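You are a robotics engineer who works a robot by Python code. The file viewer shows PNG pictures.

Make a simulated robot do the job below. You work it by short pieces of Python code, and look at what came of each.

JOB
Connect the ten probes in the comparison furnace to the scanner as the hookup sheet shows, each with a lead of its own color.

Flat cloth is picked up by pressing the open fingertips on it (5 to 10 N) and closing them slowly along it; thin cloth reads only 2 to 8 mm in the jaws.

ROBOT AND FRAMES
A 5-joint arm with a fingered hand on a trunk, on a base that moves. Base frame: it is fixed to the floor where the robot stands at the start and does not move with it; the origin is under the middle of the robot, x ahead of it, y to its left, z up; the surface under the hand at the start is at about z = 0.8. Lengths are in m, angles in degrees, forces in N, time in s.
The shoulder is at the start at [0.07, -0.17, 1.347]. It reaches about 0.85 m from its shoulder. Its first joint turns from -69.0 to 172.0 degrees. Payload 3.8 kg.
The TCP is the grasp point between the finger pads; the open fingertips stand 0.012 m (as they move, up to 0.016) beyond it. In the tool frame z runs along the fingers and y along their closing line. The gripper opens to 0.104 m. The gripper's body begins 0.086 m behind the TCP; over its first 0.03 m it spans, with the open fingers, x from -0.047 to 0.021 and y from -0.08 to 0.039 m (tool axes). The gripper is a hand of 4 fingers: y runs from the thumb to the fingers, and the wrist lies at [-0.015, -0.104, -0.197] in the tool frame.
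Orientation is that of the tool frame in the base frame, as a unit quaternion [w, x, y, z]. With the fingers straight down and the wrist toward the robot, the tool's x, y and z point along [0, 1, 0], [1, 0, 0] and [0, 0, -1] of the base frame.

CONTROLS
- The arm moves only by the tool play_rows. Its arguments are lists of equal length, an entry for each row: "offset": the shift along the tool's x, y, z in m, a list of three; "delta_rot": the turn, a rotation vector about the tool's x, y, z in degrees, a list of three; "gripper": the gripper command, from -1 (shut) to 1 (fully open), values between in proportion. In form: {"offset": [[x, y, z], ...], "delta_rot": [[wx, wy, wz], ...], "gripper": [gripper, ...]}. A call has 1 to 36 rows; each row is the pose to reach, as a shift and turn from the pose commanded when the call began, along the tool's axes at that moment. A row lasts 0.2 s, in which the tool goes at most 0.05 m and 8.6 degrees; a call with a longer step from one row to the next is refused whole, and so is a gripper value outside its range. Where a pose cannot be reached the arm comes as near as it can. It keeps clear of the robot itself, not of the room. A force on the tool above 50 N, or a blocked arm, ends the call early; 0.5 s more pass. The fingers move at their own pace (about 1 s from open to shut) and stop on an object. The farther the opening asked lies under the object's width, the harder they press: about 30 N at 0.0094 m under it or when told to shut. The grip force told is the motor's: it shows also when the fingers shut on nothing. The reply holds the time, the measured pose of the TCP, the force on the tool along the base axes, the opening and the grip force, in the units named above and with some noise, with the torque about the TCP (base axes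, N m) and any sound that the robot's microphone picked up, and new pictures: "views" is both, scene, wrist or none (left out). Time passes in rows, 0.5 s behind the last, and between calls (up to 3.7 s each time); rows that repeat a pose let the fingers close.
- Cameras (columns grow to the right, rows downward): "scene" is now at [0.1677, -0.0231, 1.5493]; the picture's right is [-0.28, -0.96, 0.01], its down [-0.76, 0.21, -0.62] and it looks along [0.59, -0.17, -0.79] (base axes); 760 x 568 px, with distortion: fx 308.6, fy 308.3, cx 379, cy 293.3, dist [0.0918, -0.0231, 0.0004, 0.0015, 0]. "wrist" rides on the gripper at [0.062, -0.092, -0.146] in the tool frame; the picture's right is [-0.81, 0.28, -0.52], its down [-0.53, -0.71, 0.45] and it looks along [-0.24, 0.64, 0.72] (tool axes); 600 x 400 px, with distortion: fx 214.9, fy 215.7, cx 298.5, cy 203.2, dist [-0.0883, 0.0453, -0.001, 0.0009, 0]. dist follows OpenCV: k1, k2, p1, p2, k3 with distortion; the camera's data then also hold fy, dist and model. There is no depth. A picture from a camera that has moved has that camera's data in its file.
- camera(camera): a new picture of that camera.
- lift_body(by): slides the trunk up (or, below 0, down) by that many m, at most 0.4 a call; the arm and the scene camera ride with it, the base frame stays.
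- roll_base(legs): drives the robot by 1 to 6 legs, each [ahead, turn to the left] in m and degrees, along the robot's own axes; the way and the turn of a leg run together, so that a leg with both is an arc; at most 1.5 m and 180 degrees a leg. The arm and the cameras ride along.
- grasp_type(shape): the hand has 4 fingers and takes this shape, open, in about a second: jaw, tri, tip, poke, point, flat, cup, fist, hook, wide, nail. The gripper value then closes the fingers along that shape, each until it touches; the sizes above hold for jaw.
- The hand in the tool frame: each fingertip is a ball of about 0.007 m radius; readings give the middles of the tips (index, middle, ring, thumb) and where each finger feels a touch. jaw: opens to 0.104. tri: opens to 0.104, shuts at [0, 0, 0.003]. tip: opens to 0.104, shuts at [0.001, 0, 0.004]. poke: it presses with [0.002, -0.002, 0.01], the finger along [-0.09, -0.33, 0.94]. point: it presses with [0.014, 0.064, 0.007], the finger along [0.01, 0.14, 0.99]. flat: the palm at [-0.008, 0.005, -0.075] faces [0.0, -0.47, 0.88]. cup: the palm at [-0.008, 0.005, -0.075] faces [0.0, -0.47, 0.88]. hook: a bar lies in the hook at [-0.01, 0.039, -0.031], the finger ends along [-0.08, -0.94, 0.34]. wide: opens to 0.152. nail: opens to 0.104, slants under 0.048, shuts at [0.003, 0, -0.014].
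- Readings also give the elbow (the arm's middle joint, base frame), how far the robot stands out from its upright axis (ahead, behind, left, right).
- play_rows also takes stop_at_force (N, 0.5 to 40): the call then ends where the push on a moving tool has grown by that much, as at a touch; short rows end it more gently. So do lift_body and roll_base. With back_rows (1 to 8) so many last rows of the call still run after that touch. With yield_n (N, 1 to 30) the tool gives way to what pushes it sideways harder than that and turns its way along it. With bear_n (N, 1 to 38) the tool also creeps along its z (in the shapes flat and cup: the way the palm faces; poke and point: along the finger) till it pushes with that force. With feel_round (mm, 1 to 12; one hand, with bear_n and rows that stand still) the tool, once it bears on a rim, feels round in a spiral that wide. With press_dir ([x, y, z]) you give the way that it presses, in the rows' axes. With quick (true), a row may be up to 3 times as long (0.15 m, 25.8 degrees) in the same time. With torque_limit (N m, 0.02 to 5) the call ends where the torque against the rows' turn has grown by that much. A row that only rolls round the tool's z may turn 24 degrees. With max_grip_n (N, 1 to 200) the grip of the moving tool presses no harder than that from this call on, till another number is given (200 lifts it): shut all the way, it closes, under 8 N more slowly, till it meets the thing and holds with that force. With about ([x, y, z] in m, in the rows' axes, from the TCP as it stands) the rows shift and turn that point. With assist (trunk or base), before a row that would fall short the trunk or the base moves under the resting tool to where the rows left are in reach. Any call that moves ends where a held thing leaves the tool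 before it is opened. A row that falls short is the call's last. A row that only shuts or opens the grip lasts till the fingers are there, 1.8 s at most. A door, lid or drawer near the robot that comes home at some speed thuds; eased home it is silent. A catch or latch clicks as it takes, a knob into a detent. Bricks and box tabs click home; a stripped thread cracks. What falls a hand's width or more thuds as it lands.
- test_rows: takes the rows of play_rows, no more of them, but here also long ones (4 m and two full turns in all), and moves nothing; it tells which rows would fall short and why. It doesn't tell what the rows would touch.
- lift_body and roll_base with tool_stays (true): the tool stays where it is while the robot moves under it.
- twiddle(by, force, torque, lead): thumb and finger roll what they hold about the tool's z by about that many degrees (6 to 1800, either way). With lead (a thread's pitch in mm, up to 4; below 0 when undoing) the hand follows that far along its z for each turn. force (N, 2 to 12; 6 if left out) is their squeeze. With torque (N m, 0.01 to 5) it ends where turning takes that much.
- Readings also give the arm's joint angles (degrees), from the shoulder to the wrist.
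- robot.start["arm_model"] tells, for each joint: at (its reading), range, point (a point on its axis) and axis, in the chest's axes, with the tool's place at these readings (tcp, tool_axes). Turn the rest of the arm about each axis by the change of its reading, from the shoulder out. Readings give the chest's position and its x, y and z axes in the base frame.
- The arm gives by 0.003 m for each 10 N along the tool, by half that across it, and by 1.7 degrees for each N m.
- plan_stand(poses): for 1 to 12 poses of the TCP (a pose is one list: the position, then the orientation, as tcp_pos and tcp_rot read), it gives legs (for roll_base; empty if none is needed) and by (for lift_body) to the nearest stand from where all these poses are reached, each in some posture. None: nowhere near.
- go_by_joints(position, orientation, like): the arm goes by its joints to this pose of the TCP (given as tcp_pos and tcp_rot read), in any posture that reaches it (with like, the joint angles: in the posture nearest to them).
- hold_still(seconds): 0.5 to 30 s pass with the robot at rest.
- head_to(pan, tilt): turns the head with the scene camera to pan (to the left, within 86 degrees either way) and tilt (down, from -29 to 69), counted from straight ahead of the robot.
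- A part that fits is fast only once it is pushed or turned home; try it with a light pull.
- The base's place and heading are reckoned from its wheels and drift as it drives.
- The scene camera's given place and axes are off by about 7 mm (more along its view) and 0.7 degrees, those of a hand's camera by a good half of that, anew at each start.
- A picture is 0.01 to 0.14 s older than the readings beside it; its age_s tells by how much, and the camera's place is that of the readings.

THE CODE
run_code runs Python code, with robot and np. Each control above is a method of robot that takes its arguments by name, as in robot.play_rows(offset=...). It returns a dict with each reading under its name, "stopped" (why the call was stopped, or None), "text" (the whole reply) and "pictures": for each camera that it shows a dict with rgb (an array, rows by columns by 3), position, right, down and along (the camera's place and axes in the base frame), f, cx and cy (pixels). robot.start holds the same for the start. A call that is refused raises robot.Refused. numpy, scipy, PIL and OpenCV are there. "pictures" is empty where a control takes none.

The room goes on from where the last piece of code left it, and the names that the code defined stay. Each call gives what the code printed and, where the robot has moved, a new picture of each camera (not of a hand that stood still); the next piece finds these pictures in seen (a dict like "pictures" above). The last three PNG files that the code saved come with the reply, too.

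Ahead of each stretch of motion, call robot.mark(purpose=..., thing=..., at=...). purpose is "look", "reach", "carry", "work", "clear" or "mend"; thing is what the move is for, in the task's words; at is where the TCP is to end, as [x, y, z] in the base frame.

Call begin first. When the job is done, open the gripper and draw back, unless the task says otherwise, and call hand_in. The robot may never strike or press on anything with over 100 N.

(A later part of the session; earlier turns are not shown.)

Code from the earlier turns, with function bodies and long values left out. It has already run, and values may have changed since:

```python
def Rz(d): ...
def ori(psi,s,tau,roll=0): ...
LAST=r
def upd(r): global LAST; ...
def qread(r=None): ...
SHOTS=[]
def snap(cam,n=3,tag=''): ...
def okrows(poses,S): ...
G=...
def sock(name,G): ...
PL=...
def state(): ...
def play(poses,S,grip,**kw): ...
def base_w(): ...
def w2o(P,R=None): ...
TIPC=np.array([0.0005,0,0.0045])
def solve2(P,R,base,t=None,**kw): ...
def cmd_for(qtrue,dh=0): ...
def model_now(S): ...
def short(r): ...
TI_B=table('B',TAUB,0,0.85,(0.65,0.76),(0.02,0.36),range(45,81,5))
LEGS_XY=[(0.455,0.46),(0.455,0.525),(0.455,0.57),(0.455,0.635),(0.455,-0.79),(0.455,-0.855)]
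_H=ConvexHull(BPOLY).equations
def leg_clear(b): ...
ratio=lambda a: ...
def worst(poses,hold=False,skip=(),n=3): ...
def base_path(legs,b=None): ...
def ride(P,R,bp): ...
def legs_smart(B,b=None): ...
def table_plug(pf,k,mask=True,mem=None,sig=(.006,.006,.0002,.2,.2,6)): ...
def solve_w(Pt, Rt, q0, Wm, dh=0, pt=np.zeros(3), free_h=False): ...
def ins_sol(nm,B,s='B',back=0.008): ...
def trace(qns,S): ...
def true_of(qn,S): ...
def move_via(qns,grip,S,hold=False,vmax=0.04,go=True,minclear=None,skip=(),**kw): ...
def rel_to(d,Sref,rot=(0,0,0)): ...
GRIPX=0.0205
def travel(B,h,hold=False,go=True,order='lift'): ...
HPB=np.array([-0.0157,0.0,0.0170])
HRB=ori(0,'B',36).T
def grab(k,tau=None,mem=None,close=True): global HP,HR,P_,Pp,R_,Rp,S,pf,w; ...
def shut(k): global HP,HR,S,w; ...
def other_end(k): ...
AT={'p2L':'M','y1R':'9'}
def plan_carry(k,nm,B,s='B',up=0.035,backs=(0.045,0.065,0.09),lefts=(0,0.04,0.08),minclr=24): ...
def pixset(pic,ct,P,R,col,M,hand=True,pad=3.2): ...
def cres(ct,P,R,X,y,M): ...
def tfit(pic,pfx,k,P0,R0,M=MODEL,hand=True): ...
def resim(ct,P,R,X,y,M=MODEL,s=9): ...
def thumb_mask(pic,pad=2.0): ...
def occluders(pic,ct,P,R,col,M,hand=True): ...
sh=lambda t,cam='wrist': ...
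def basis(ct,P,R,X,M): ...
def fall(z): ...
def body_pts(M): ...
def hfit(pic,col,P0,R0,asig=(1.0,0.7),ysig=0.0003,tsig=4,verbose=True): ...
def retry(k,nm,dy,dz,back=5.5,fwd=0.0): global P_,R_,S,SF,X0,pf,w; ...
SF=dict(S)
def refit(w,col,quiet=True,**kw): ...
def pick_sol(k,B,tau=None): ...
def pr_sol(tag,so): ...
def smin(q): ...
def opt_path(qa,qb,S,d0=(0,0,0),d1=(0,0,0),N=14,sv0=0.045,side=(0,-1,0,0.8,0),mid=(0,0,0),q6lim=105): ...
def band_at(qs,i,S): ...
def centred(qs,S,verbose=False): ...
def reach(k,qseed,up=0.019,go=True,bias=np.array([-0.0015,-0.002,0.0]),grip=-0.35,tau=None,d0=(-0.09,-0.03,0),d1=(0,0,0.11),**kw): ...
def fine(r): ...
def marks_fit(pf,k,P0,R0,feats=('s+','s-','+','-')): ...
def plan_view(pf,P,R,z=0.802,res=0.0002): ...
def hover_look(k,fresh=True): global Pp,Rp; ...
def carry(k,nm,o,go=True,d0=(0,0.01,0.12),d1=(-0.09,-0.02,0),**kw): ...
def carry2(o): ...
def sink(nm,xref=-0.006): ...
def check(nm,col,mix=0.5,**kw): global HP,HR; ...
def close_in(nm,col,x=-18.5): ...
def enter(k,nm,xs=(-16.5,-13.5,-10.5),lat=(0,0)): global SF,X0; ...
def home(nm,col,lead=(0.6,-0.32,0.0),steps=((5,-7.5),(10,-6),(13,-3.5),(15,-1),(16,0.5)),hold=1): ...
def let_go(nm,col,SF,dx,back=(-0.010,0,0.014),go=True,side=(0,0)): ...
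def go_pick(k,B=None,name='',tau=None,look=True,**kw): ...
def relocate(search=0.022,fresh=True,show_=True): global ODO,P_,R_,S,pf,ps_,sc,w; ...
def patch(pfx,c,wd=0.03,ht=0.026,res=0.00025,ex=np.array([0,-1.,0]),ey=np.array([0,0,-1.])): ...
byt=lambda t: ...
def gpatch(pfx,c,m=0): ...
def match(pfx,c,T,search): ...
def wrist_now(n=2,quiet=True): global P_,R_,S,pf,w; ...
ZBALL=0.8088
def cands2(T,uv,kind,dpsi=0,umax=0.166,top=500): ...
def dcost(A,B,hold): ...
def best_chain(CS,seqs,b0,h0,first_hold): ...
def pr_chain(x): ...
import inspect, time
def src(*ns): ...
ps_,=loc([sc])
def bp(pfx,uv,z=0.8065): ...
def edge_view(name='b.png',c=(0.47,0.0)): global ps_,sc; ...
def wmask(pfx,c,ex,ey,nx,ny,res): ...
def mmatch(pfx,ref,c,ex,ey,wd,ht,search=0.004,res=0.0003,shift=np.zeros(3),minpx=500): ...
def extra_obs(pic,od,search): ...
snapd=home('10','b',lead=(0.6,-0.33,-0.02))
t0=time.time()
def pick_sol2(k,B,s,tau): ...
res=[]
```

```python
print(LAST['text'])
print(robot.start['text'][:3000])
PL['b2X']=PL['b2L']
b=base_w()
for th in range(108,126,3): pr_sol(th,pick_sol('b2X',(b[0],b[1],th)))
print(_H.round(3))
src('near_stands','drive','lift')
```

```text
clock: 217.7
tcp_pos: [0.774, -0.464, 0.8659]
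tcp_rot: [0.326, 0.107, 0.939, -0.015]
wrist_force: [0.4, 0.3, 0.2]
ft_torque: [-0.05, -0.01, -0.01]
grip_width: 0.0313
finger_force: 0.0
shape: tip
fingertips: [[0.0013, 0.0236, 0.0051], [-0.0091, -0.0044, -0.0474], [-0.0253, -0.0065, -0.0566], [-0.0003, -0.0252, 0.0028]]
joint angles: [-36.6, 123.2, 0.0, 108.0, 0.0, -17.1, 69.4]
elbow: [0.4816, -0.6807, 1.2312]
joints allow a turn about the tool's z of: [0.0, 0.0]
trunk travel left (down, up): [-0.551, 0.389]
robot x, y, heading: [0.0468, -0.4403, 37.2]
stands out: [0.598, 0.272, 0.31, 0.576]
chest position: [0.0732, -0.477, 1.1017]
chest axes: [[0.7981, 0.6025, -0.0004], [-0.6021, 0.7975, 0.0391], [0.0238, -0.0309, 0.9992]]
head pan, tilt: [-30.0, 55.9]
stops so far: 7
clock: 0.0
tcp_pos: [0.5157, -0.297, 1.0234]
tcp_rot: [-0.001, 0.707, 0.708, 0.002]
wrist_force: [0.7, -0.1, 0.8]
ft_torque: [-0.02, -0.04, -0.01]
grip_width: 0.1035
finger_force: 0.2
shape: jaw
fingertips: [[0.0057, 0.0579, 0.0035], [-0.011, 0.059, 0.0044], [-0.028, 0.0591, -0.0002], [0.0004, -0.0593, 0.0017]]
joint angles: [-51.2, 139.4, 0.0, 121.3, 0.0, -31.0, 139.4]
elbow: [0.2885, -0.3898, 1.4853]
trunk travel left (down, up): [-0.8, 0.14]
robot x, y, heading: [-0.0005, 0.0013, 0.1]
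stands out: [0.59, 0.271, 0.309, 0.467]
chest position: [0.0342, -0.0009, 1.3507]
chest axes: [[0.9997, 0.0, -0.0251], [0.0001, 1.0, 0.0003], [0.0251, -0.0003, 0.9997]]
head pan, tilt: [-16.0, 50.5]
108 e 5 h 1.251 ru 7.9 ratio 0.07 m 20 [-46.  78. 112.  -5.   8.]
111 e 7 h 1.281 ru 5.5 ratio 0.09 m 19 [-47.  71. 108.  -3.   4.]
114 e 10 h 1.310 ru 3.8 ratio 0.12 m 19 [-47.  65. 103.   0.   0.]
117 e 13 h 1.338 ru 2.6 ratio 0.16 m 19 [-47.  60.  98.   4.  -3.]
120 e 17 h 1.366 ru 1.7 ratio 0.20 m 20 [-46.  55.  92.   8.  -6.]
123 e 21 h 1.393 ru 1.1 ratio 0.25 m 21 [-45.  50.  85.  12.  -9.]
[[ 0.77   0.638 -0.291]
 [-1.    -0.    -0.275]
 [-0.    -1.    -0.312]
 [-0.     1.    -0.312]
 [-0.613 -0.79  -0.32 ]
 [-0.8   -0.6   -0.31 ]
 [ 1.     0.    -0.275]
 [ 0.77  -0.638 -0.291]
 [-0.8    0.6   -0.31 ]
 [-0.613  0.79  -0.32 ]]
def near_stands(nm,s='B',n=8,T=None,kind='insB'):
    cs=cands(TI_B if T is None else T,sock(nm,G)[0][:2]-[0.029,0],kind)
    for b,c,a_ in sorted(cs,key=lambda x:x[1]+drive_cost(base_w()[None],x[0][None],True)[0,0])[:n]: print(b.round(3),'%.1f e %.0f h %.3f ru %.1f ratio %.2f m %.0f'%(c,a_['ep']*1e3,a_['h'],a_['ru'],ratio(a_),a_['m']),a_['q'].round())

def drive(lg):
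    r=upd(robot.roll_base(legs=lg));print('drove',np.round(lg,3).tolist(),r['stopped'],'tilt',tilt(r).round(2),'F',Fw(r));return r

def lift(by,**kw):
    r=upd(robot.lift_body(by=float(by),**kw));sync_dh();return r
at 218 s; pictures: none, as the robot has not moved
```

```python
B=np.array([b[0],b[1],118.5]);a_=pick_sol('b2X',B)[0];pr_sol('pick',[a_])
travel(B,a_['h'],go=False)
S=state();print(model_now(S)[0].round(3))
cs=cands2(TI_B,sock('H',G)[0][:2]-[0.029,0],'ins')
for b_,c,a2 in sorted(cs,key=lambda x:x[1]+0.02*abs(x[0][2]-90)+2*abs(x[0][1]+0.41))[:14]: print(b_.round(3),'%.1f e %.0f h %.3f ru %.1f ratio %.2f m %.0f lc %.3f'%(c,a2['ep']*1e3,a2['h'],a2['ru'],ratio(a2),a2['m'],leg_clear(b_)),a2['q'].round())
```

```text
pick e 15 h 1.352 ru 2.1 ratio 0.18 m 20 [-46.  57.  95.   6.  -5.]
dh 0.254 legs [[0.0, 68.581]] base u max 0.142 leg clear 0.150
[('plug10', 6, 0, 0), ('plug9', 8, 0, 0), ('scanner', 18, 8, 0)] [('sheet', 101, 4, 0), ('scanner', 129, 3, 0), ('furnace', 207, 0, 8)] hand ends [0.273 0.302 1.118]
[ 0.853 -0.273  0.864]
[ 0.144 -0.142 75.   ] 0.0 e 11 h 1.207 ru 0.2 ratio 0.18 m 20 lc 0.387 [-46. 103. 105. -36.  66.]
[ 0.144 -0.142 70.   ] 0.0 e 12 h 1.174 ru 0.4 ratio 0.34 m 17 lc 0.397 [-49. 118. 106. -35.  78.]
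[ 0.144 -0.092 75.   ] 0.0 e 12 h 1.262 ru 0.7 ratio 0.20 m 29 lc 0.339 [-37.  80. 103. -34.  41.]
[ 0.144 -0.117 70.   ] 0.0 e 9 h 1.185 ru 0.3 ratio 0.23 m 20 lc 0.373 [-46. 110. 108. -35.  69.]
[ 0.119 -0.117 70.   ] 0.0 e 12 h 1.184 ru 0.7 ratio 0.21 m 20 lc 0.382 [-46. 110. 103. -30.  69.]
[ 0.144 -0.117 65.   ] 0.0 e 12 h 1.153 ru 0.5 ratio 0.37 m 18 lc 0.379 [-48. 124. 108. -33.  80.]
[ 0.144 -0.092 65.   ] 0.0 e 8 h 1.164 ru 0.4 ratio 0.27 m 20 lc 0.357 [-46. 117. 110. -34.  72.]
[ 0.119 -0.092 65.   ] 0.0 e 11 h 1.161 ru 0.8 ratio 0.25 m 20 lc 0.367 [-46. 116. 105. -29.  72.]
[ 0.144 -0.042 70.   ] 0.0 e 11 h 1.266 ru 1.0 ratio 0.20 m 29 lc 0.303 [-37.  78. 105. -31.  35.]
[ 0.144 -0.067 65.   ] 0.0 e 5 h 1.179 ru 0.3 ratio 0.18 m 22 lc 0.334 [-44. 108. 111. -34.  64.]
[ 0.119 -0.067 65.   ] 0.0 e 9 h 1.177 ru 0.9 ratio 0.17 m 22 lc 0.345 [-44. 109. 106. -29.  64.]
[ 0.094 -0.067 65.   ] 0.0 e 12 h 1.173 ru 1.6 ratio 0.17 m 22 lc 0.355 [-44. 110. 101. -24.  65.]
[ 0.144 -0.167 75.   ] 0.4 e 14 h 1.194 ru 0.4 ratio 0.29 m 16 lc 0.384 [-50. 112. 103. -35.  75.]
[ 0.144 -0.092 60.   ] 0.0 e 11 h 1.128 ru 0.6 ratio 0.39 m 17 lc 0.358 [-46. 130. 110. -31.  82.]
at 218 s; pictures: scene, wrist
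```

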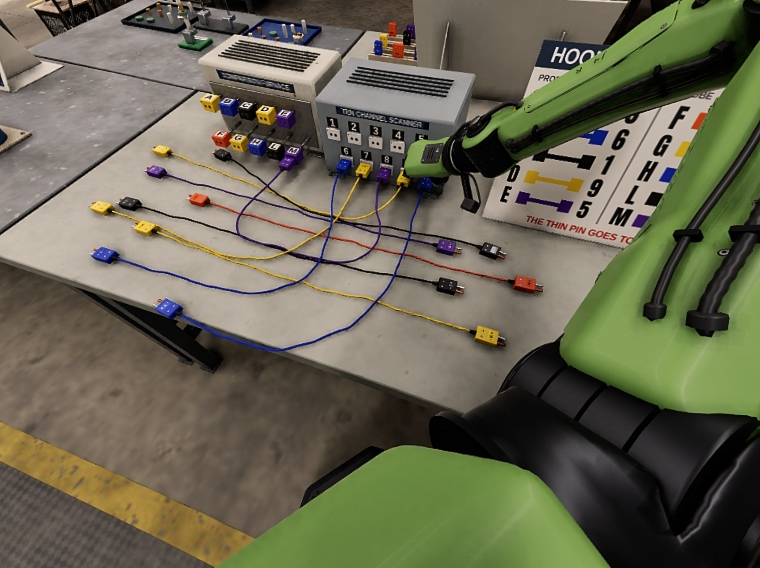

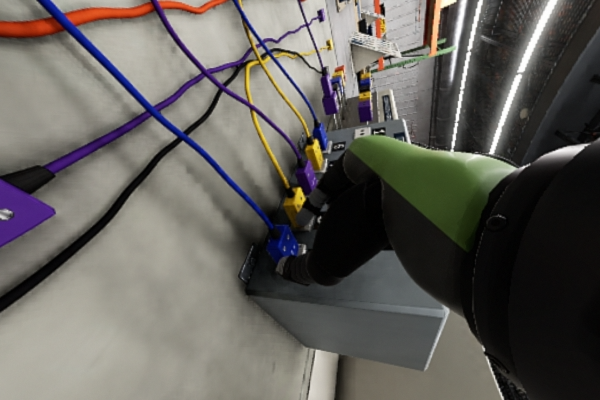

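```python
k='b2X'
robot.mark(purpose='reach',thing='loose plug of the blue lead in channel 10',at=w2o(np.array([*PL[k][:2],0.812])).tolist())
travel(B,a_['h'])
r=upd(robot.head_to(pan=-62,tilt=50))
relocate()
Pa,Ra=table_plug(ps_,k)
```

```text
dh 0.254 legs [[0.0, 68.581]] base u max 0.142 leg clear 0.150
[('plug10', 6, 0, 0), ('plug9', 8, 0, 0), ('scanner', 18, 8, 0)] [('sheet', 101, 4, 0), ('scanner', 129, 3, 0), ('furnace', 207, 0, 8)] hand ends [0.273 0.302 1.118]
t 221.1 F [ 0.1 -0.6  0.3] now [ 0.1 -0.6  0.3] T [0.01, 0.02, 0.0] tilt [2.25 0.01] w 0.0313 0.0 [-36.8 123.8 109.7 -18.7  70. ] []
drove [[0.0, 68.581]] None tilt [2.19 0.02] F [0.5 0.1 0.9]
loc ['3,4,5,*****', ''] rms 0.04 pe [[-0.0, -0.0, -0.0, 0.0, 0.0, 0.0]] base [  0.143  -0.414 117.738]
tool [0.288  0.2945 1.1159] model-seen [-1.7 -1.1  0.5] hs 1.353 base off wheels [ 0.001 -0.     1.919]
b2X centre [0.4233 0.0878] psi 81.7 moved [ 0.9 -0. ] sd [0.6 0.8] 2.2 rms 0.15
at 226 s; pictures: scene, wrist, b.png
```

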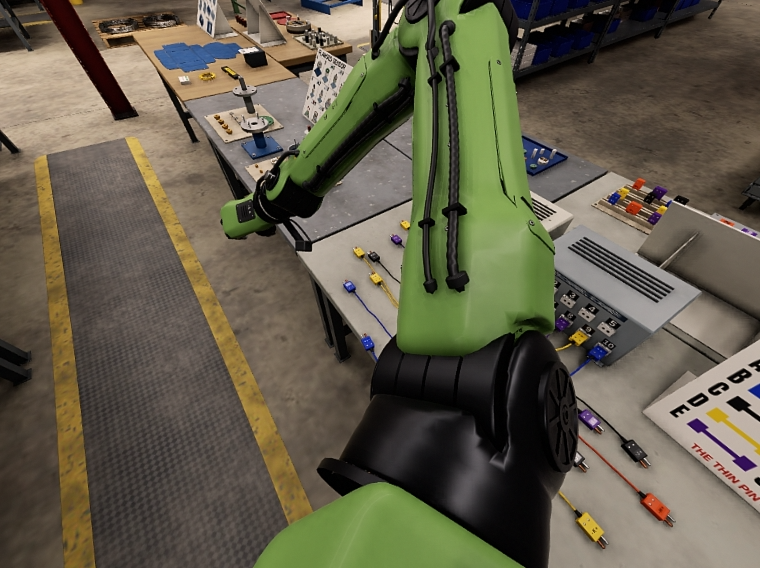

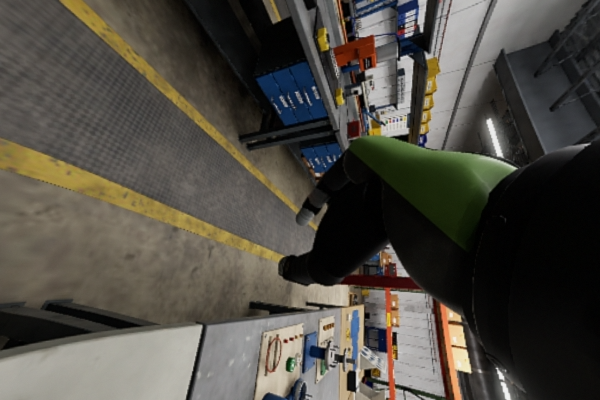

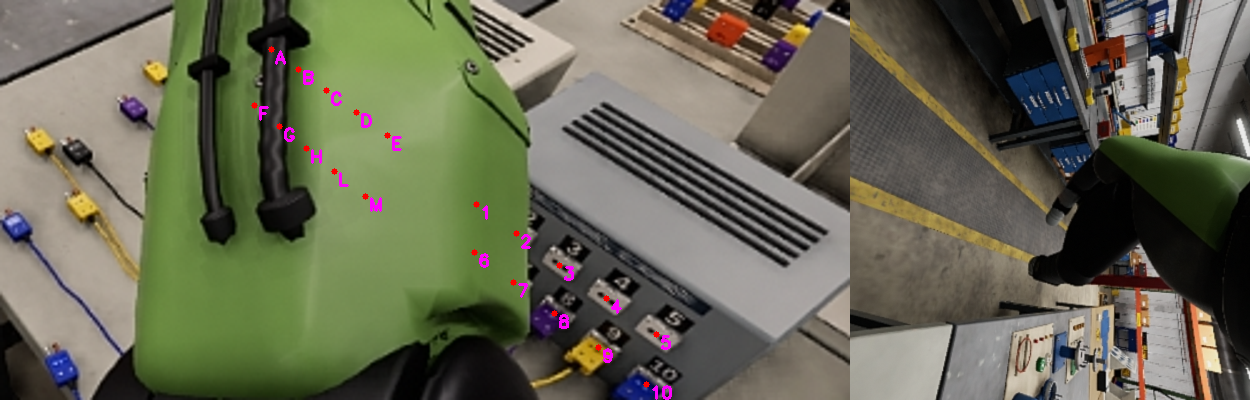

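```python
a_=pick_sol(k,base_w())[0];pr_sol('pick',[a_])
r=reach(k,a_['q'],go=False,d0=(0.02,-0.05,-0.03),d1=(0,0,0.11),up=0.022)
```

```text
pick e 14 h 1.340 ru 2.5 ratio 0.16 m 19 [-47.  60.  96.   6.  -3.]
pick q [-44.  53.  93.   8. -12.] turn err [ 0.1 -3.7 -0.1] e 12
min sv 0.189
[-36. 115. 101.  -7.  63.] [0.295 0.312 1.109] psi 70 pitch 0 roll 3 e 1 ratio 0.10
[-36. 112.  99.   1.  61.] [0.295 0.304 1.098] psi 74 pitch -3 roll 4 e 2 ratio 0.07
[-36. 110.  96.   8.  59.] [0.297 0.294 1.086] psi 78 pitch -6 roll 6 e 4 ratio 0.07
[-36. 107.  94.  16.  56.] [0.3   0.282 1.071] psi 82 pitch -9 roll 7 e 5 ratio 0.08
[-37. 104.  91.  23.  53.] [0.307 0.267 1.051] psi 86 pitch -12 roll 8 e 7 ratio 0.10
[-40. 101.  88.  31.  49.] [0.318 0.245 1.025] psi 91 pitch -14 roll 10 e 10 ratio 0.12
[-43.  98.  86.  36.  44.] [0.332 0.223 0.998] psi 95 pitch -16 roll 11 e 12 ratio 0.14
[-45.  96.  85.  39.  39.] [0.347 0.2   0.971] psi 97 pitch -17 roll 11 e 14 ratio 0.14
[-48.  92.  84.  40.  34.] [0.362 0.178 0.944] psi 98 pitch -16 roll 11 e 15 ratio 0.15
[-50.  89.  84.  39.  29.] [0.378 0.155 0.917] psi 98 pitch -15 roll 10 e 15 ratio 0.14
[-52.  84.  85.  35.  22.] [0.393 0.134 0.89 ] psi 96 pitch -13 roll 8 e 15 ratio 0.13
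[-52.  77.  87.  28.  15.] [0.408 0.117 0.864] psi 92 pitch -9 roll 6 e 14 ratio 0.12
[-51.  71.  89.  20.   9.] [0.418 0.108 0.845] psi 87 pitch -5 roll 3 e 12 ratio 0.12
[-49.  67.  90.  15.   5.] [0.423 0.104 0.834] psi 83 pitch -2 roll 1 e 11 ratio 0.13
[-49.  65.  91.  13.   4.] [0.424 0.103 0.83 ] psi 82 pitch -2 roll -0 e 11 ratio 0.14
path rows 15 offset [1, 2, 4, 5, 7, 10, 12, 14, 15, 15, 15, 14, 12, 11, 11] min ratio 0.07 centres [-1.6, -0.8, -0.8, -1.6, -2.4, -1.6, -1.2] (test doubts [6]) clear [('table', 24, 3, 14), ('plugM', 282, 13, 12), ('scanner', 309, 13, 11)] 
NOT RUN
at 226 s; pictures: scene, wrist
```

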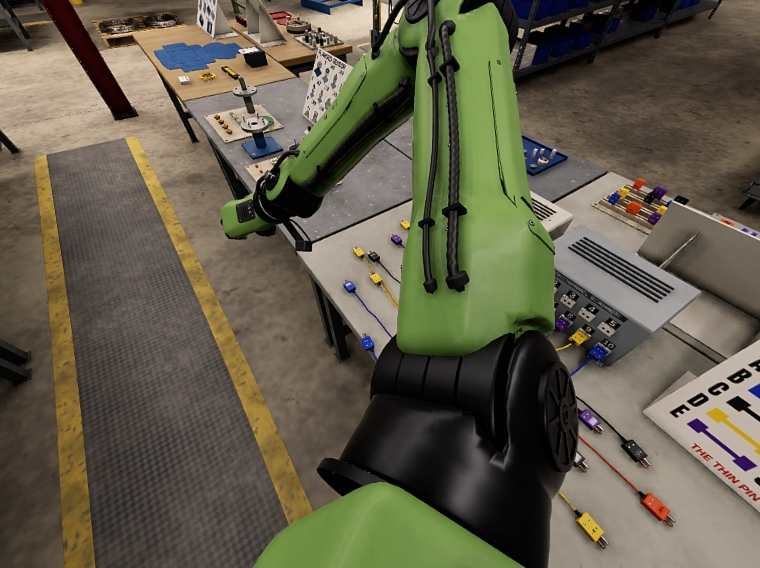

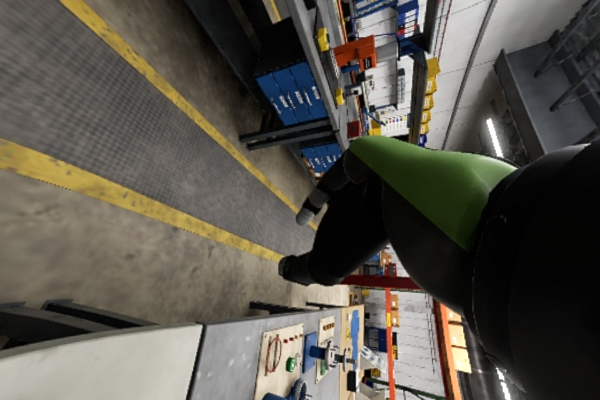

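```python
r=reach(k,a_['q'],go=True,d0=(0.02,-0.05,-0.03),d1=(0,0,0.11),up=0.022)
if fine(r): hover_look(k)
```

```text
pick q [-44.  53.  93.   8. -12.] turn err [ 0.1 -3.7 -0.1] e 12
min sv 0.189
path rows 15 offset [1, 2, 4, 5, 7, 10, 12, 14, 15, 15, 15, 14, 12, 11, 11] min ratio 0.07 centres [-1.6, -0.8, -0.8, -1.6, -2.4, -1.6, -1.2] (test doubts [6]) clear [('table', 24, 3, 14), ('plugM', 282, 13, 12), ('scanner', 309, 13, 11)] 
t 229.6 F [-0.6 -0.7 -0.1] now [-0.6 -0.7 -0.1] T [-0.02, 0.0, -0.01] tilt [ 2.21 -0.01] w 0.0312 0.0 [-48.6  63.4  98.    3.9   0.7] []
loc [''] rms 0.04 pe  base [  0.143  -0.414 117.742]
model-seen [-4.1 -3.8  0.5]
b2X centre [0.4257 0.0866] psi 82.7 moved [ 2.3 -1.2] sd [0.3 0.3] 0.7 rms 0.24
render fit [0.4262 0.0844] 82.6
marks ['s+', 's-', '+', '-'] moved [0.2 0.5 0.6] rms 0.29 centre [0.4265 0.0849] psi 83.2
tip centre in plug frame [-15.4   0.8  23.8]
at 230 s; pictures: scene, wrist, a.png
```

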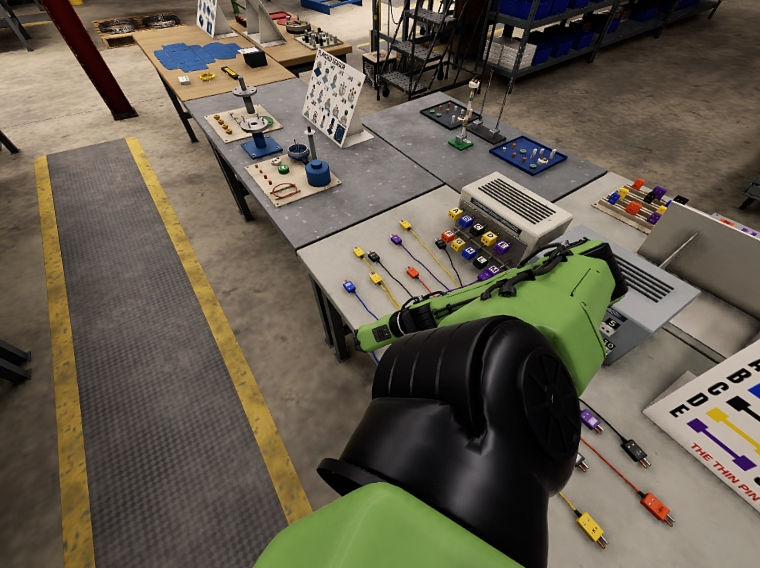

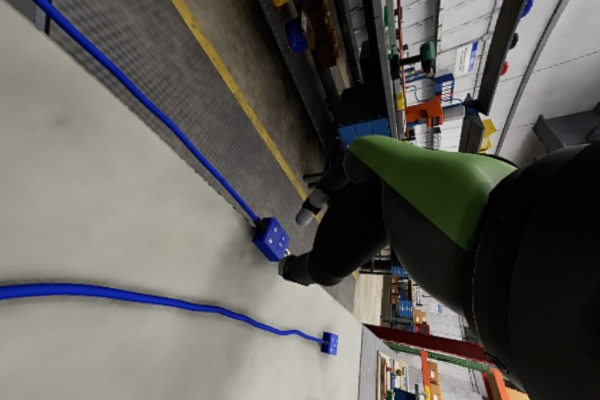

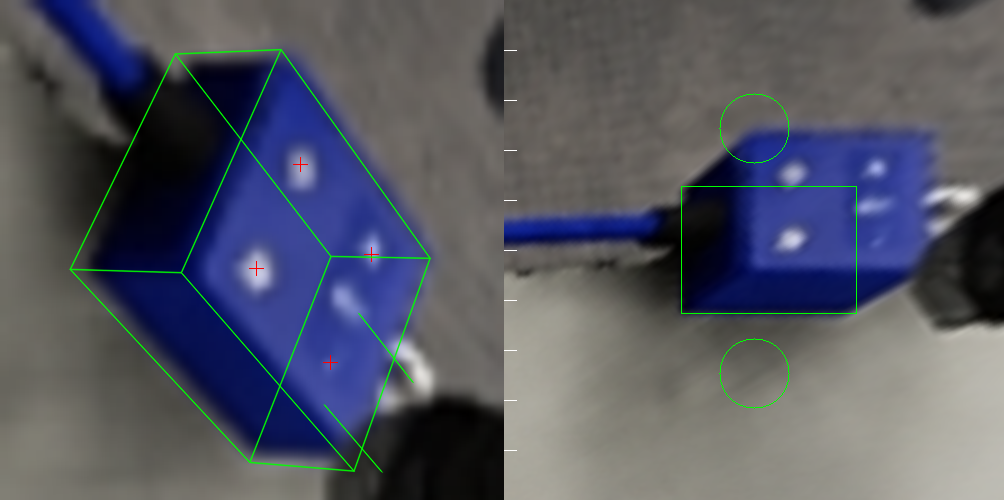

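```python
u_,v_,p_=PL[k];PL[k]=(u_+0.0005,v_+0.001,p_)
r=grab(k)
```

```text
turn err [ 0.1 -3.6 -0.1] offset 12 
t 230.4 F [-1.1  0.   0.3] now [-1.1  0.   0.3] T [-0.01, 0.04, 0.03] tilt [2.21 0.01] w 0.0312 0.0 [-44.9  54.   92.8   9.4 -12.7] []
tip centre in plug frame [-21.1  -0.1   3.6] hand turn [ 0.  -6.7  0.1] None
t 231.3 F [ 0.2  0.2 -0. ] now [ 0.  -0.1  0.1] T [0.0, 0.0, -0.02] tilt [ 2.21 -0.01] w 0.0231 30.2 [-45.   54.1  92.9   9.3 -12.6] []
[[0.0002, 0.0174, 0.0027], [-0.0084, -0.0039, -0.0493], [-0.0253, -0.0059, -0.0561], [-0.0004, -0.0172, 0.002]] [[0.0016, 0.0133, 0.003], None, None, [0.0005, -0.0131, 0.0033]]
held: pinch in plug [-22.5  -0.1   5.7] tau 43.1 yaw 0.9 roll -0.4 res {'s+': [0.5, -0.2], 's-': [0.2, 0.0], '+': [0.1, 0.1]} pin tip [-23.6   0.9  32.2]
at 231 s; pictures: scene, wrist, a.png
```

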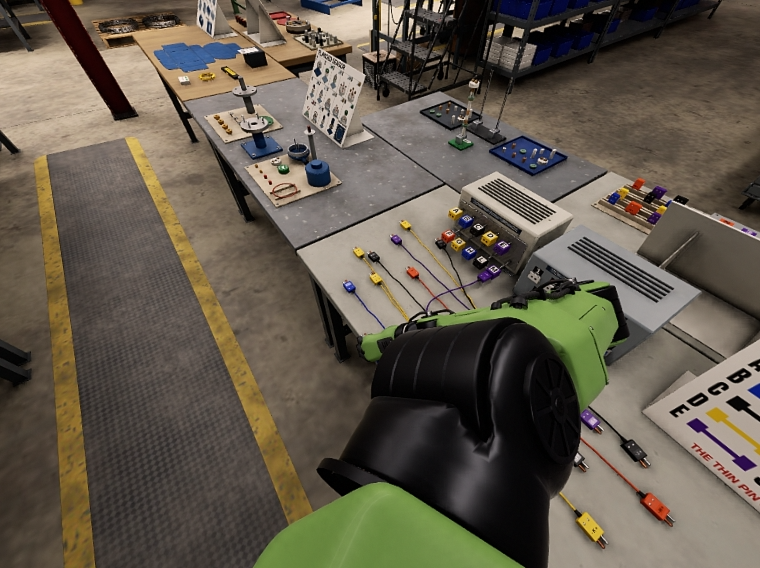

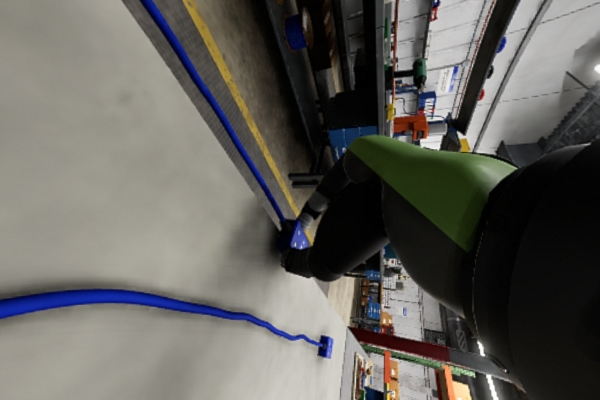

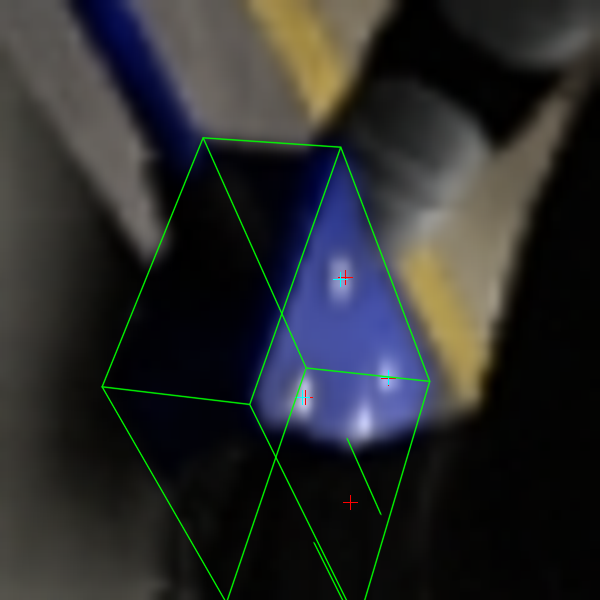

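```python
S=state();dn=rel_to(np.array([0.0,0.0005,-0.003]),S);now=(S['P'],S['R'])
ps=[now,dn,dn];f=okrows(ps,S);print(f)
if not f:
    robot.mark(purpose='mend',thing='pinch on the loose blue plug',at=dn[0].tolist())
    r=play(ps,S,[-0.42,-0.42,-0.42]);short(r)
    HP,HR=HPB.copy(),HRB.copy();r=shut(k)
```

```text
None
t 233.0 F [-0.4 -0.4  0.3] now [-0.4 -0.4  0.3] T [-0.01, -0.02, -0.04] tilt [ 2.2  -0.01] w 0.0294 0.1 [-44.3  52.9  92.4   9.3 -13.2] []
t 234.3 F [ 0.1 -0.3  0.3] now [-0.1  0.3  0.6] T [-0.02, 0.02, -0.02] tilt [ 2.2  -0.01] w 0.0212 26.5 [-44.3  52.9  92.3   9.3 -13.2] []
[[0.0024, 0.0153, 0.0031], [-0.0071, -0.0032, -0.054], [-0.0248, -0.0053, -0.0609], [-0.0022, -0.0172, 0.0014]] [[0.0016, 0.0133, 0.0028], None, None, [-0.0005, -0.0119, 0.0027]]
held: pinch in plug [-19.7  -0.3   2. ] tau 45.4 yaw 2.7 roll 0.9 res {'s+': [1.1, -0.2], 's-': [0.0, 0.0], '+': [-0.1, 0.2]} pin tip [-22.8   1.   28.4]
at 234 s; pictures: scene, wrist, a.png
```

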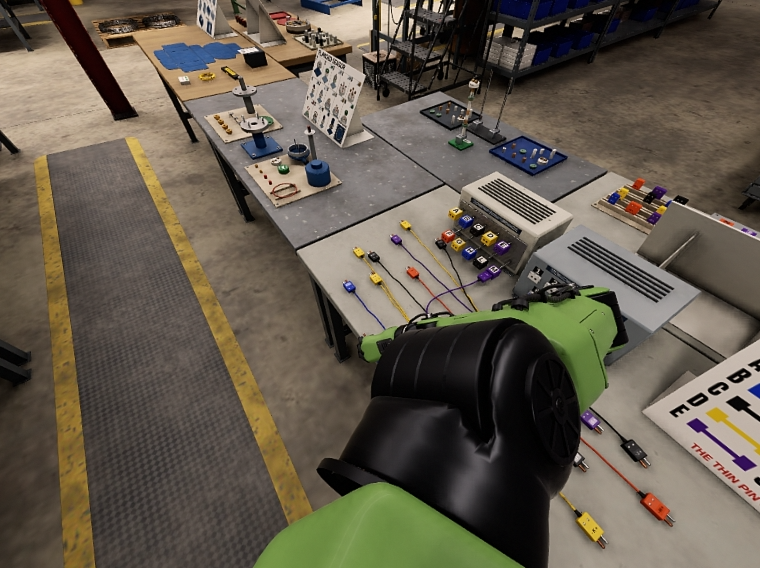

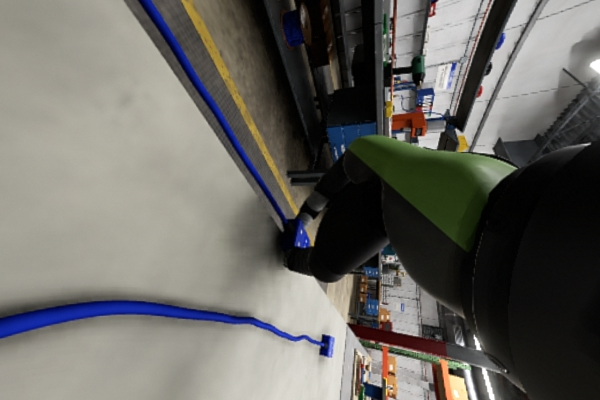

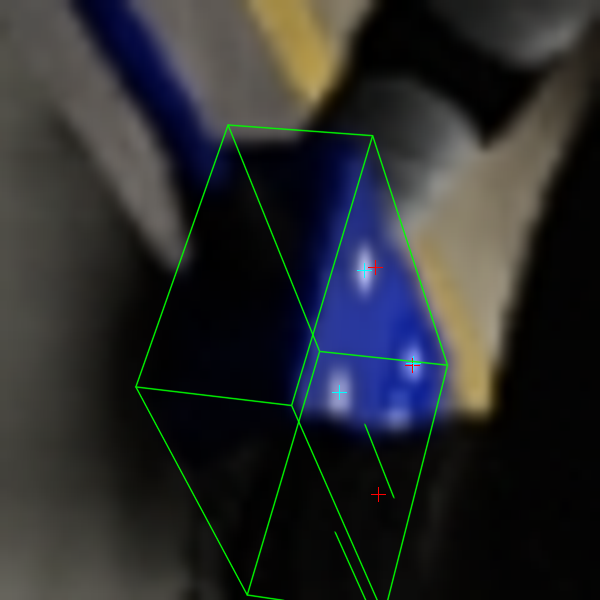

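```python
for i,x in enumerate(SHOTS):
    L=x['read']
    if x['cam']=='wrist' and i>38 and 0.015<L['grip_width']<0.027: print(i,L['clock'],L['grip_width'],L['finger_force'],(np.array(L['fingertips'])[[0,3]]*1e3).round(1).tolist())
w=snap('wrist',3);print((np.array(w['read']['fingertips'])[[0,3]]*1e3).round(1).tolist())
r_=robot.camera(camera='wrist');print(r_['text'][:600])
```

```text
41 69.7 0.0232 0.1 [[0.1, 20.7, 3.8], [0.5, -18.7, 3.2]]
42 70.6 0.0175 16.8 [[2.7, 17.9, 3.6], [0.0, -16.0, 2.9]]
43 74.1 0.0195 13.2 [[0.0, 16.9, 4.1], [-0.2, -17.3, 4.2]]
44 80.5 0.0192 13.7 [[-0.2, 17.3, 3.8], [-0.3, -17.3, 3.3]]
46 82.5 0.0194 13.3 [[-0.2, 17.3, 3.8], [-0.3, -17.3, 3.3]]
47 83.7 0.0194 13.5 [[-0.2, 17.3, 3.8], [-0.3, -17.3, 3.3]]
48 85.2 0.0177 29.9 [[0.9, 17.3, 4.1], [2.8, -16.6, 3.2]]
49 86.3 0.0183 29.8 [[1.2, 15.8, 4.2], [5.7, -16.3, 3.5]]
51 87.4 0.0184 30.0 [[1.4, 17.6, 3.7], [8.3, -15.2, 2.1]]
52 88.6 0.0198 29.9 [[0.1, 21.0, 4.7], [7.9, -12.1, 0.8]]
53 89.6 0.0206 29.9 [[-0.3, 22.1, 4.3], [8.7, -10.1, 1.3]]
54 90.7 0.0218 30.0 [[-0.2, 25.1, 3.4], [8.4, -7.4, 0.0]]
56 94.9 0.0194 30.0 [[0.3, 18.1, 3.4], [1.5, -15.0, 1.6]]
57 95.9 0.0194 30.0 [[0.3, 18.1, 3.4], [1.5, -15.0, 1.6]]
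64 111.7 0.0219 13.9 [[1.3, 16.6, 3.5], [-0.6, -17.4, 2.6]]
65 122.2 0.0207 13.5 [[1.3, 16.6, 3.5], [0.7, -17.0, 3.3]]
67 124.8 0.0207 12.8 [[1.3, 16.6, 3.5], [0.7, -17.0, 3.3]]
68 126.1 0.0206 25.4 [[1.3, 16.6, 3.5], [2.8, -16.8, 2.0]]
69 126.1 0.0206 25.4 [[1.3, 16.6, 3.5], [2.8, -16.8, 2.0]]
70 127.6 0.0204 14.8 [[0.2, 17.4, 3.4], [1.1, -16.5, 3.7]]
71 129.1 0.0199 29.9 [[1.2, 19.1, 4.5], [1.0, -15.4, 1.5]]
76 139.3 0.0198 29.7 [[-0.4, 14.1, 4.8], [0.1, -19.1, 3.2]]
77 143.4 0.0164 29.9 [[-0.4, 14.1, 4.8], [-0.4, -17.8, 3.2]]
78 145.1 0.0164 29.9 [[-0.4, 14.1, 4.8], [-0.4, -17.8, 3.2]]
79 145.8 0.0164 29.8 [[-0.4, 14.1, 4.8], [-0.4, -17.8, 3.2]]
80 146.9 0.0164 30.4 [[-0.4, 14.1, 4.8], [0.7, -18.1, 3.3]]
81 148.4 0.0169 30.4 [[1.7, 16.1, 4.1], [2.6, -17.7, 3.6]]
90 163.4 0.0191 29.8 [[-0.6, 15.7, 3.3], [0.4, -17.5, 1.7]]
91 171.2 0.0188 29.8 [[1.8, 15.8, 3.1], [0.1, -17.6, 2.3]]
93 177.2 0.0188 29.7 [[1.8, 15.8, 3.1], [0.1, -17.6, 2.3]]
94 177.2 0.0188 29.7 [[1.8, 15.8, 3.1], [0.1, -17.6, 2.3]]
95 178.1 0.0188 30.2 [[1.8, 15.8, 3.1], [0.1, -17.6, 2.3]]
96 179.0 0.0188 29.6 [[1.8, 15.8, 3.1], [0.1, -17.6, 2.3]]
97 180.5 0.0193 29.7 [[1.0, 17.8, 3.9], [2.0, -15.8, 1.8]]
104 196.6 0.0194 13.8 [[0.1, 17.7, 3.7], [1.8, -16.9, 2.6]]
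105 208.3 0.0215 13.4 [[0.1, 17.7, 3.7], [0.3, -16.8, 2.9]]
107 208.3 0.0215 13.4 [[0.1, 17.7, 3.7], [0.3, -16.8, 2.9]]
110 209.7 0.0215 13.3 [[0.1, 17.7, 3.7], [0.3, -16.8, 2.9]]
112 211.5 0.0215 13.3 [[0.1, 17.7, 3.7], [0.3, -16.8, 2.9]]
113 211.5 0.0215 13.3 [[0.1, 17.7, 3.7], [0.3, -16.8, 2.9]]
114 212.8 0.0215 13.9 [[0.1, 17.7, 3.7], [0.3, -16.8, 2.9]]
116 212.8 0.0215 13.9 [[0.1, 17.7, 3.7], [0.3, -16.8, 2.9]]
117 213.5 0.0215 13.6 [[0.1, 17.7, 3.7], [0.3, -16.8, 2.9]]
118 213.5 0.0215 13.6 [[0.1, 17.7, 3.7], [0.3, -16.8, 2.9]]
119 214.3 0.0215 12.5 [[0.1, 17.7, 3.7], [0.8, -17.6, 2.6]]
120 215.6 0.0201 30.1 [[0.7, 18.2, 3.6], [1.8, -15.3, 1.1]]
126 231.3 0.0231 30.2 [[0.2, 17.4, 2.7], [-0.4, -17.2, 2.0]]
127 234.3 0.0212 26.5 [[2.4, 15.3, 3.1], [-2.2, -17.2, 1.4]]
[[2.4, 15.3, 3.1], [-2.2, -17.2, 1.4]]
taken
at 234 s; pictures: none, as the robot has not moved
```

```python
nm='H'
for B in [(0.144,-0.142,75),(0.144,-0.142,72),(0.144,-0.12,72),(0.144,-0.117,70),(0.13,-0.12,72),(0.12,-0.14,75),(0.144,-0.16,78),(0.144,-0.12,78),(0.144,-0.10,75),(0.144,-0.10,66)]: pr_sol(B,ins_sol(nm,B))
o=plan_carry(k,nm,np.array((0.14,-0.135,73.)),high=True)
print(o.keys() if o else None)
```

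```text
(0.144, -0.142, 75) e 18 h 1.292 ru 1.1 ratio 0.71 m 49 [-12.  50.  95. -41.   2.]
(0.144, -0.142, 72) e 21 h 1.317 ru 1.2 ratio 0.76 m 54 [ -5.  41.  90. -38. -10.]
(0.144, -0.12, 72) e 19 h 1.306 ru 1.2 ratio 0.73 m 50 [-10.  46.  94. -39.  -4.]
(0.144, -0.117, 70) e 21 h 1.325 ru 1.3 ratio 0.77 m 54 [ -7.  41.  90. -36. -11.]
(0.13, -0.12, 72) e 21 h 1.329 ru 1.3 ratio 0.75 m 57 [ -8.  44.  87. -34.  -7.]
(0.12, -0.14, 75) e 21 h 1.326 ru 1.2 ratio 0.74 m 58 [ -8.  46.  85. -33.  -3.]
(0.144, -0.16, 78) e 16 h 1.278 ru 1.0 ratio 0.69 m 47 [-15.  55.  97. -43.   9.]
(0.144, -0.1, 66) e 8 h 1.142 ru 0.2 ratio 0.42 m 21 [-45. 118. 114. -46.  72.]
(0.144, -0.1, 66) e 24 h 1.363 ru 1.3 ratio 0.81 m 56 [ -2.  33.  82. -30. -21.]
stand [ 0.14  -0.135 73.   ] h 1.311 q [ -8.  45.  91. -38.  -5.] | back 0.045 left 0.00 dh 0.000 strain -0.047 legs [[0.0, -27.073], [0.279, 0.0], [0.0, -17.669]] [('lower', 38, 16, 17), ('plugM', 67, 3, 17)] plug [[0.4, 0.25], [0.56, 0.16], [0.67, 0.08], [0.67, 0.23], [0.7, 0.3]]
dict_keys(['c', 'qn', 'dh', 'lg', 'strain', 'wv', 'back', 'left', 'X', 'ep'])
at 234 s; pictures: scene, wrist
```

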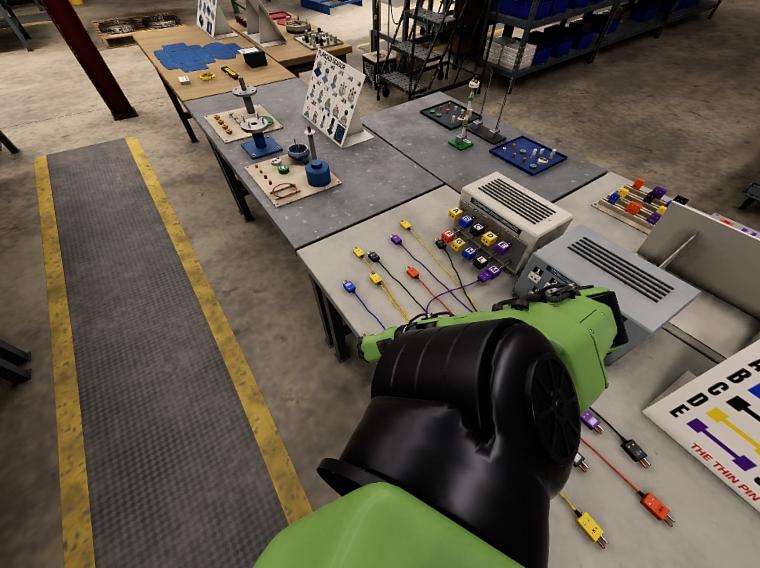

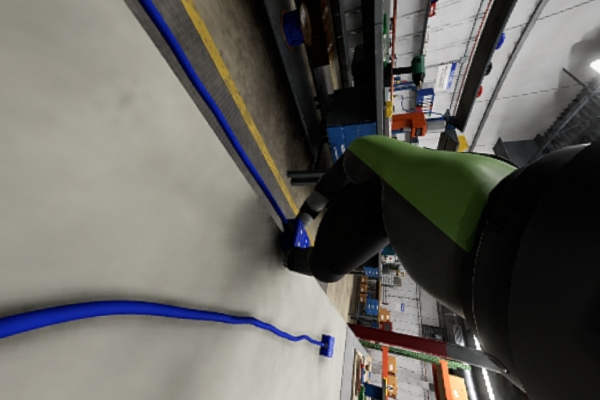

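```python
out=[]
for ub in (0.16,0.14):
  for vb in np.arange(-0.26,0.0,0.025):
    for th in range(56,96,4):
        for a2 in ins_sol(nm,(ub,vb,th)):
            if a2['ep']<0.014 and a2['ru']<2.6 and ratio(a2)>0.14: out.append(((ub,round(vb,3),th),a2))
for B,a2 in out: pr_sol(B,[a2])
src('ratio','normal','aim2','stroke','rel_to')
```

```text
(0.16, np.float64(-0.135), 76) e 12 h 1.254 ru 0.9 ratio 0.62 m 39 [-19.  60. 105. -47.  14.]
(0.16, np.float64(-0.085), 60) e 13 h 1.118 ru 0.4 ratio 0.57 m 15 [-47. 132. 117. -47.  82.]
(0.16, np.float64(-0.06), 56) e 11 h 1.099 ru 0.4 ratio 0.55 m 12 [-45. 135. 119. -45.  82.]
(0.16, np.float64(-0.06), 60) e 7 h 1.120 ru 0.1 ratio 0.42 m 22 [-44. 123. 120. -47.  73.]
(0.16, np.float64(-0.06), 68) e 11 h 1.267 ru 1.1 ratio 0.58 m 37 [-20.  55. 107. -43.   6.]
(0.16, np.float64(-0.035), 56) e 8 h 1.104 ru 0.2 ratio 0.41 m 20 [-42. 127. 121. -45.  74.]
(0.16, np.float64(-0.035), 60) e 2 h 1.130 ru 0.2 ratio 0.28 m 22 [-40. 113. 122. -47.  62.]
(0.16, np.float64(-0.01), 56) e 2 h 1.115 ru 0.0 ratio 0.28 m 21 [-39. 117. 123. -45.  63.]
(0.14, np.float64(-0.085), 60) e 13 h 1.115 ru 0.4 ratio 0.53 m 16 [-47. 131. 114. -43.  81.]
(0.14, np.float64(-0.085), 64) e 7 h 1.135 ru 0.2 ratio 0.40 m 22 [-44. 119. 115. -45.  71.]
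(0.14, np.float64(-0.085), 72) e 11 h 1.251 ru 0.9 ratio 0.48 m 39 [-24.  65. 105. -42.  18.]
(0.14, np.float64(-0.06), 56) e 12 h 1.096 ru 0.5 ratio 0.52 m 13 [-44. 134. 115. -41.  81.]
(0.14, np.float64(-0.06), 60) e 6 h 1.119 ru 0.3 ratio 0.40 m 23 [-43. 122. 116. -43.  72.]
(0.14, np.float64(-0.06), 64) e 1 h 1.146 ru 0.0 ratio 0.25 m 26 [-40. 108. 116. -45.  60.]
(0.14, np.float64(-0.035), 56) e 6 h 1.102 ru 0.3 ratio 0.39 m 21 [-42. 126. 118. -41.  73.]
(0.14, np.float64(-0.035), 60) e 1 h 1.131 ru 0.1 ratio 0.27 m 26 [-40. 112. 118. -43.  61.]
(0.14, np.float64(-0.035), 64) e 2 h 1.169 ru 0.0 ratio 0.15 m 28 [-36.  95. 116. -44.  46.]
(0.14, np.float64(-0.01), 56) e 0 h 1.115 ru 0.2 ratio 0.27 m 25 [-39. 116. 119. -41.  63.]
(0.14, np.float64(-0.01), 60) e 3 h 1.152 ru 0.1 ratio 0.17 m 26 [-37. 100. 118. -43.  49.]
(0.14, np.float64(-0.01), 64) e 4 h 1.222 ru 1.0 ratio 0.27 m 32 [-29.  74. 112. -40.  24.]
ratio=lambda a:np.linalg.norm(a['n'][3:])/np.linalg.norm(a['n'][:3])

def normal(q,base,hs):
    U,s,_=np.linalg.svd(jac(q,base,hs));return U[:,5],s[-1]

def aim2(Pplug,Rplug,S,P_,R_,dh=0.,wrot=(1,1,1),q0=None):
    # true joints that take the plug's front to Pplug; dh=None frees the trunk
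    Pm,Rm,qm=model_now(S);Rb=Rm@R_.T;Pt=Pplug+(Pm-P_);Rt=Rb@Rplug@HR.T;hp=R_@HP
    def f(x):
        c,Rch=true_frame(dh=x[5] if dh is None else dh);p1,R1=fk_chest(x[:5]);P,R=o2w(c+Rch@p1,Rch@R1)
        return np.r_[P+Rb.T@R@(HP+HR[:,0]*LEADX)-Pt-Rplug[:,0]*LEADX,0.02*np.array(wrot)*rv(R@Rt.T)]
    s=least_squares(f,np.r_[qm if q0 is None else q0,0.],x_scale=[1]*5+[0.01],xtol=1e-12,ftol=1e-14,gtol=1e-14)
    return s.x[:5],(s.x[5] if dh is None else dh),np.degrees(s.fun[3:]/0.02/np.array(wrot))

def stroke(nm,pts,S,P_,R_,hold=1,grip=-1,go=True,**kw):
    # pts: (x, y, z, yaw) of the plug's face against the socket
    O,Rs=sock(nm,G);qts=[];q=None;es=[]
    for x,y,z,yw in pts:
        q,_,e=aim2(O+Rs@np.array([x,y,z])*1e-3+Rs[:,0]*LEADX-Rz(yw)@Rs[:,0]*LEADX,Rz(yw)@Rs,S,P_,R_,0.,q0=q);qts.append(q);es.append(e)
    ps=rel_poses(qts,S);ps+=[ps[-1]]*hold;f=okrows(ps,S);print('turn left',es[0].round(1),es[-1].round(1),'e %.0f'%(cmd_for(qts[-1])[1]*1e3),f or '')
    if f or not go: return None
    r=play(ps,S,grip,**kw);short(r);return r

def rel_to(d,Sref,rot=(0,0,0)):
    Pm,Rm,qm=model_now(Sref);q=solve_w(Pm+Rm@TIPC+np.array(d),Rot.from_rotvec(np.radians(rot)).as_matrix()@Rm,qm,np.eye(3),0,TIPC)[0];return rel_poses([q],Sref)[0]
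at 234 s; pictures: none, as the robot has not moved
```

```python
BH=np.array([0.14,-0.07,62.]);pr_sol('H',ins_sol(nm,BH))
S=state();Pm,Rm,qm=model_now(S)
qu=solve_w(Pm+Rm@TIPC+[0.025,0.0,0.065],Rm,qm,np.diag([1,0.2,1.]),0,TIPC)[0];qn=cmd_for(qu)[0];print(qu.round(),qn.round())
V=opt_path(S['q'],qn,S,d0=(0,0,0.06),d1=(-0.02,0,-0.03),N=8);trace(V,S)
move_via(V,-1,S,hold=True,go=False)
Pe,Re,_=true_of(qn,S);lg=legs_smart(BH);bp_=base_path(lg);rd=ride(Pe,Re,bp_);print(np.round(lg,3),worst(rd,True),[x[0].round(2).tolist() for x in rd[::max(1,len(rd)//5)]],bp_[:,0].max())
```

```text
H e 6 h 1.128 ru 0.2 ratio 0.38 m 22 [-44. 119. 116. -44.  70.]
[-32.  50.  55.  75.  15.] [-29.  51.  48.  81.  19.]
[-44.  55.  84.  21.  -9.] [0.423 0.1   0.809] psi 86 pitch -3 roll 2 e 13 ratio 0.18
[-44.  56.  81.  28.  -6.] [0.42  0.102 0.817] psi 88 pitch -3 roll 6 e 14 ratio 0.18
[-43.  57.  78.  36.  -3.] [0.419 0.103 0.825] psi 90 pitch -4 roll 11 e 16 ratio 0.19
[-42.  57.  74.  43.   0.] [0.419 0.103 0.832] psi 92 pitch -4 roll 17 e 17 ratio 0.20
[-40.  56.  70.  51.   4.] [0.422 0.102 0.839] psi 93 pitch -4 roll 22 e 19 ratio 0.21
[-38.  55.  65.  59.   7.] [0.427 0.101 0.845] psi 93 pitch -5 roll 28 e 21 ratio 0.22
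[-36.  54.  60.  66.  11.] [0.433 0.099 0.852] psi 93 pitch -5 roll 34 e 22 ratio 0.24
[-33.  52.  54.  74.  15.] [0.439 0.098 0.86 ] psi 94 pitch -5 roll 39 e 24 ratio 0.24
[-30.  51.  50.  79.  18.] [0.444 0.098 0.866] psi 94 pitch -5 roll 43 e 25 ratio 0.25
[-29.  51.  48.  81.  19.] [0.446 0.098 0.869] psi 94 pitch -5 roll 45 e 25 ratio 0.25
path rows 10 offset [13, 14, 16, 17, 19, 21, 22, 24, 25, 25] min ratio 0.18 centres [-1.6, -1.2, -2.0, -2.0, -2.0] clear [('table', 2, 16, 0), ('plugM', 150, 13, 9), ('plug6', 165, 13, 9)] 
NOT RUN
[[  0.358 -54.398]
 [  0.     -1.344]] [('table', 39, 14, 0), ('plug9', 77, 13, 42), ('plug10', 77, 13, 45)] [[0.45, 0.08, 0.87], [0.51, 0.08, 0.87], [0.57, 0.06, 0.87], [0.63, 0.04, 0.87], [0.68, 0.01, 0.87], [0.72, -0.03, 0.87]] 0.1432635594883575
at 234 s; pictures: scene, wrist
```

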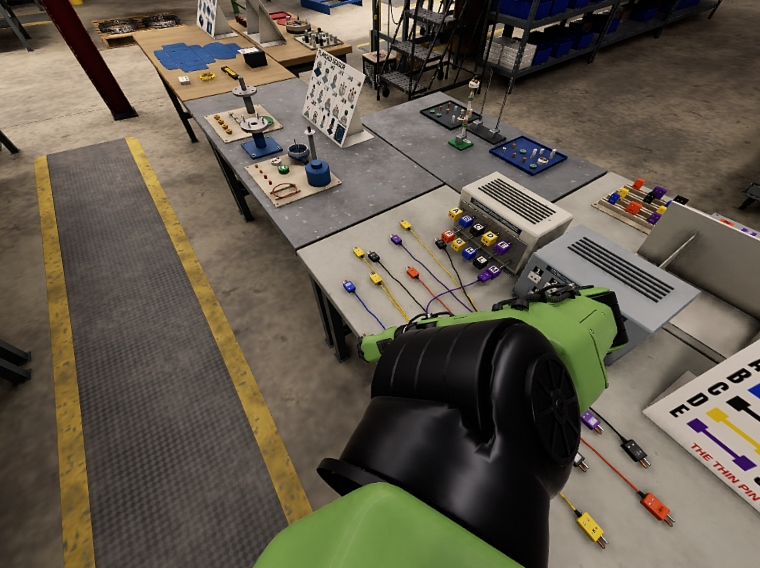

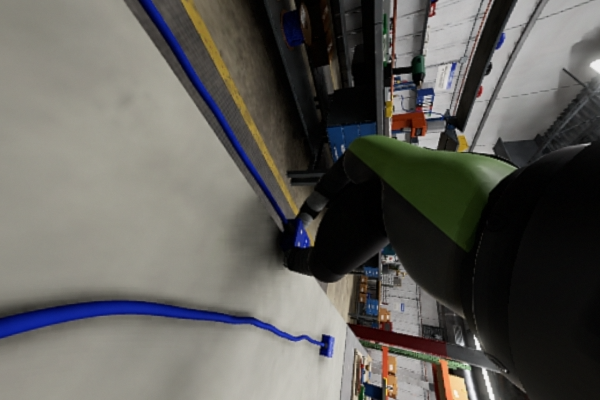

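```python
qf=ins_sol(nm,BH)[0]['qn'];V=[S['q']+(qf-S['q'])*t for t in np.linspace(0.1,1,10)];trace(V,S)
anchor=other_end(k)
for q in V:
    Pe,Re,_=true_of(q,S);print(round(np.linalg.norm(Pe-anchor),3),round(smin(q),3),end=' | ')
```

```text
[-44.  57.  87.  15.  -6.] [0.427 0.112 0.815] psi 84 pitch -4 roll -1 e 12 ratio 0.18
[-44.  64.  89.   9.   2.] [0.427 0.141 0.839] psi 82 pitch -6 roll -2 e 11 ratio 0.15
[-43.  70.  92.   3.   9.] [0.426 0.168 0.865] psi 79 pitch -7 roll -3 e 11 ratio 0.13
[-43.  76.  94.  -2.  17.] [0.422 0.192 0.893] psi 76 pitch -8 roll -4 e 10 ratio 0.11
[-43.  82.  97.  -8.  25.] [0.418 0.214 0.922] psi 72 pitch -8 roll -5 e 7 ratio 0.09
[-42.  88. 100. -13.  33.] [0.411 0.234 0.952] psi 69 pitch -7 roll -5 e 6 ratio 0.07
[-42.  94. 102. -19.  41.] [0.399 0.251 0.983] psi 66 pitch -6 roll -5 e 5 ratio 0.07
[-42. 100. 105. -25.  48.] [0.385 0.267 1.014] psi 62 pitch -5 roll -4 e 5 ratio 0.10
[-41. 106. 107. -30.  56.] [0.368 0.281 1.044] psi 59 pitch -3 roll -3 e 4 ratio 0.15
[-41. 110. 109. -34.  62.] [0.356 0.288 1.062] psi 57 pitch -2 roll -1 e 6 ratio 0.21
[-41. 112. 110. -36.  64.] [0.351 0.29  1.067] psi 56 pitch -1 roll 0 e 9 ratio 0.24
0.551 0.188 | 0.57 0.189 | 0.591 0.189 | 0.613 0.189 | 0.635 0.189 | 0.66 0.179 | 0.686 0.161 | 0.712 0.143 | 0.74 0.126 | 0.763 0.111 |
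at 234 s; pictures: none, as the robot has not moved
```

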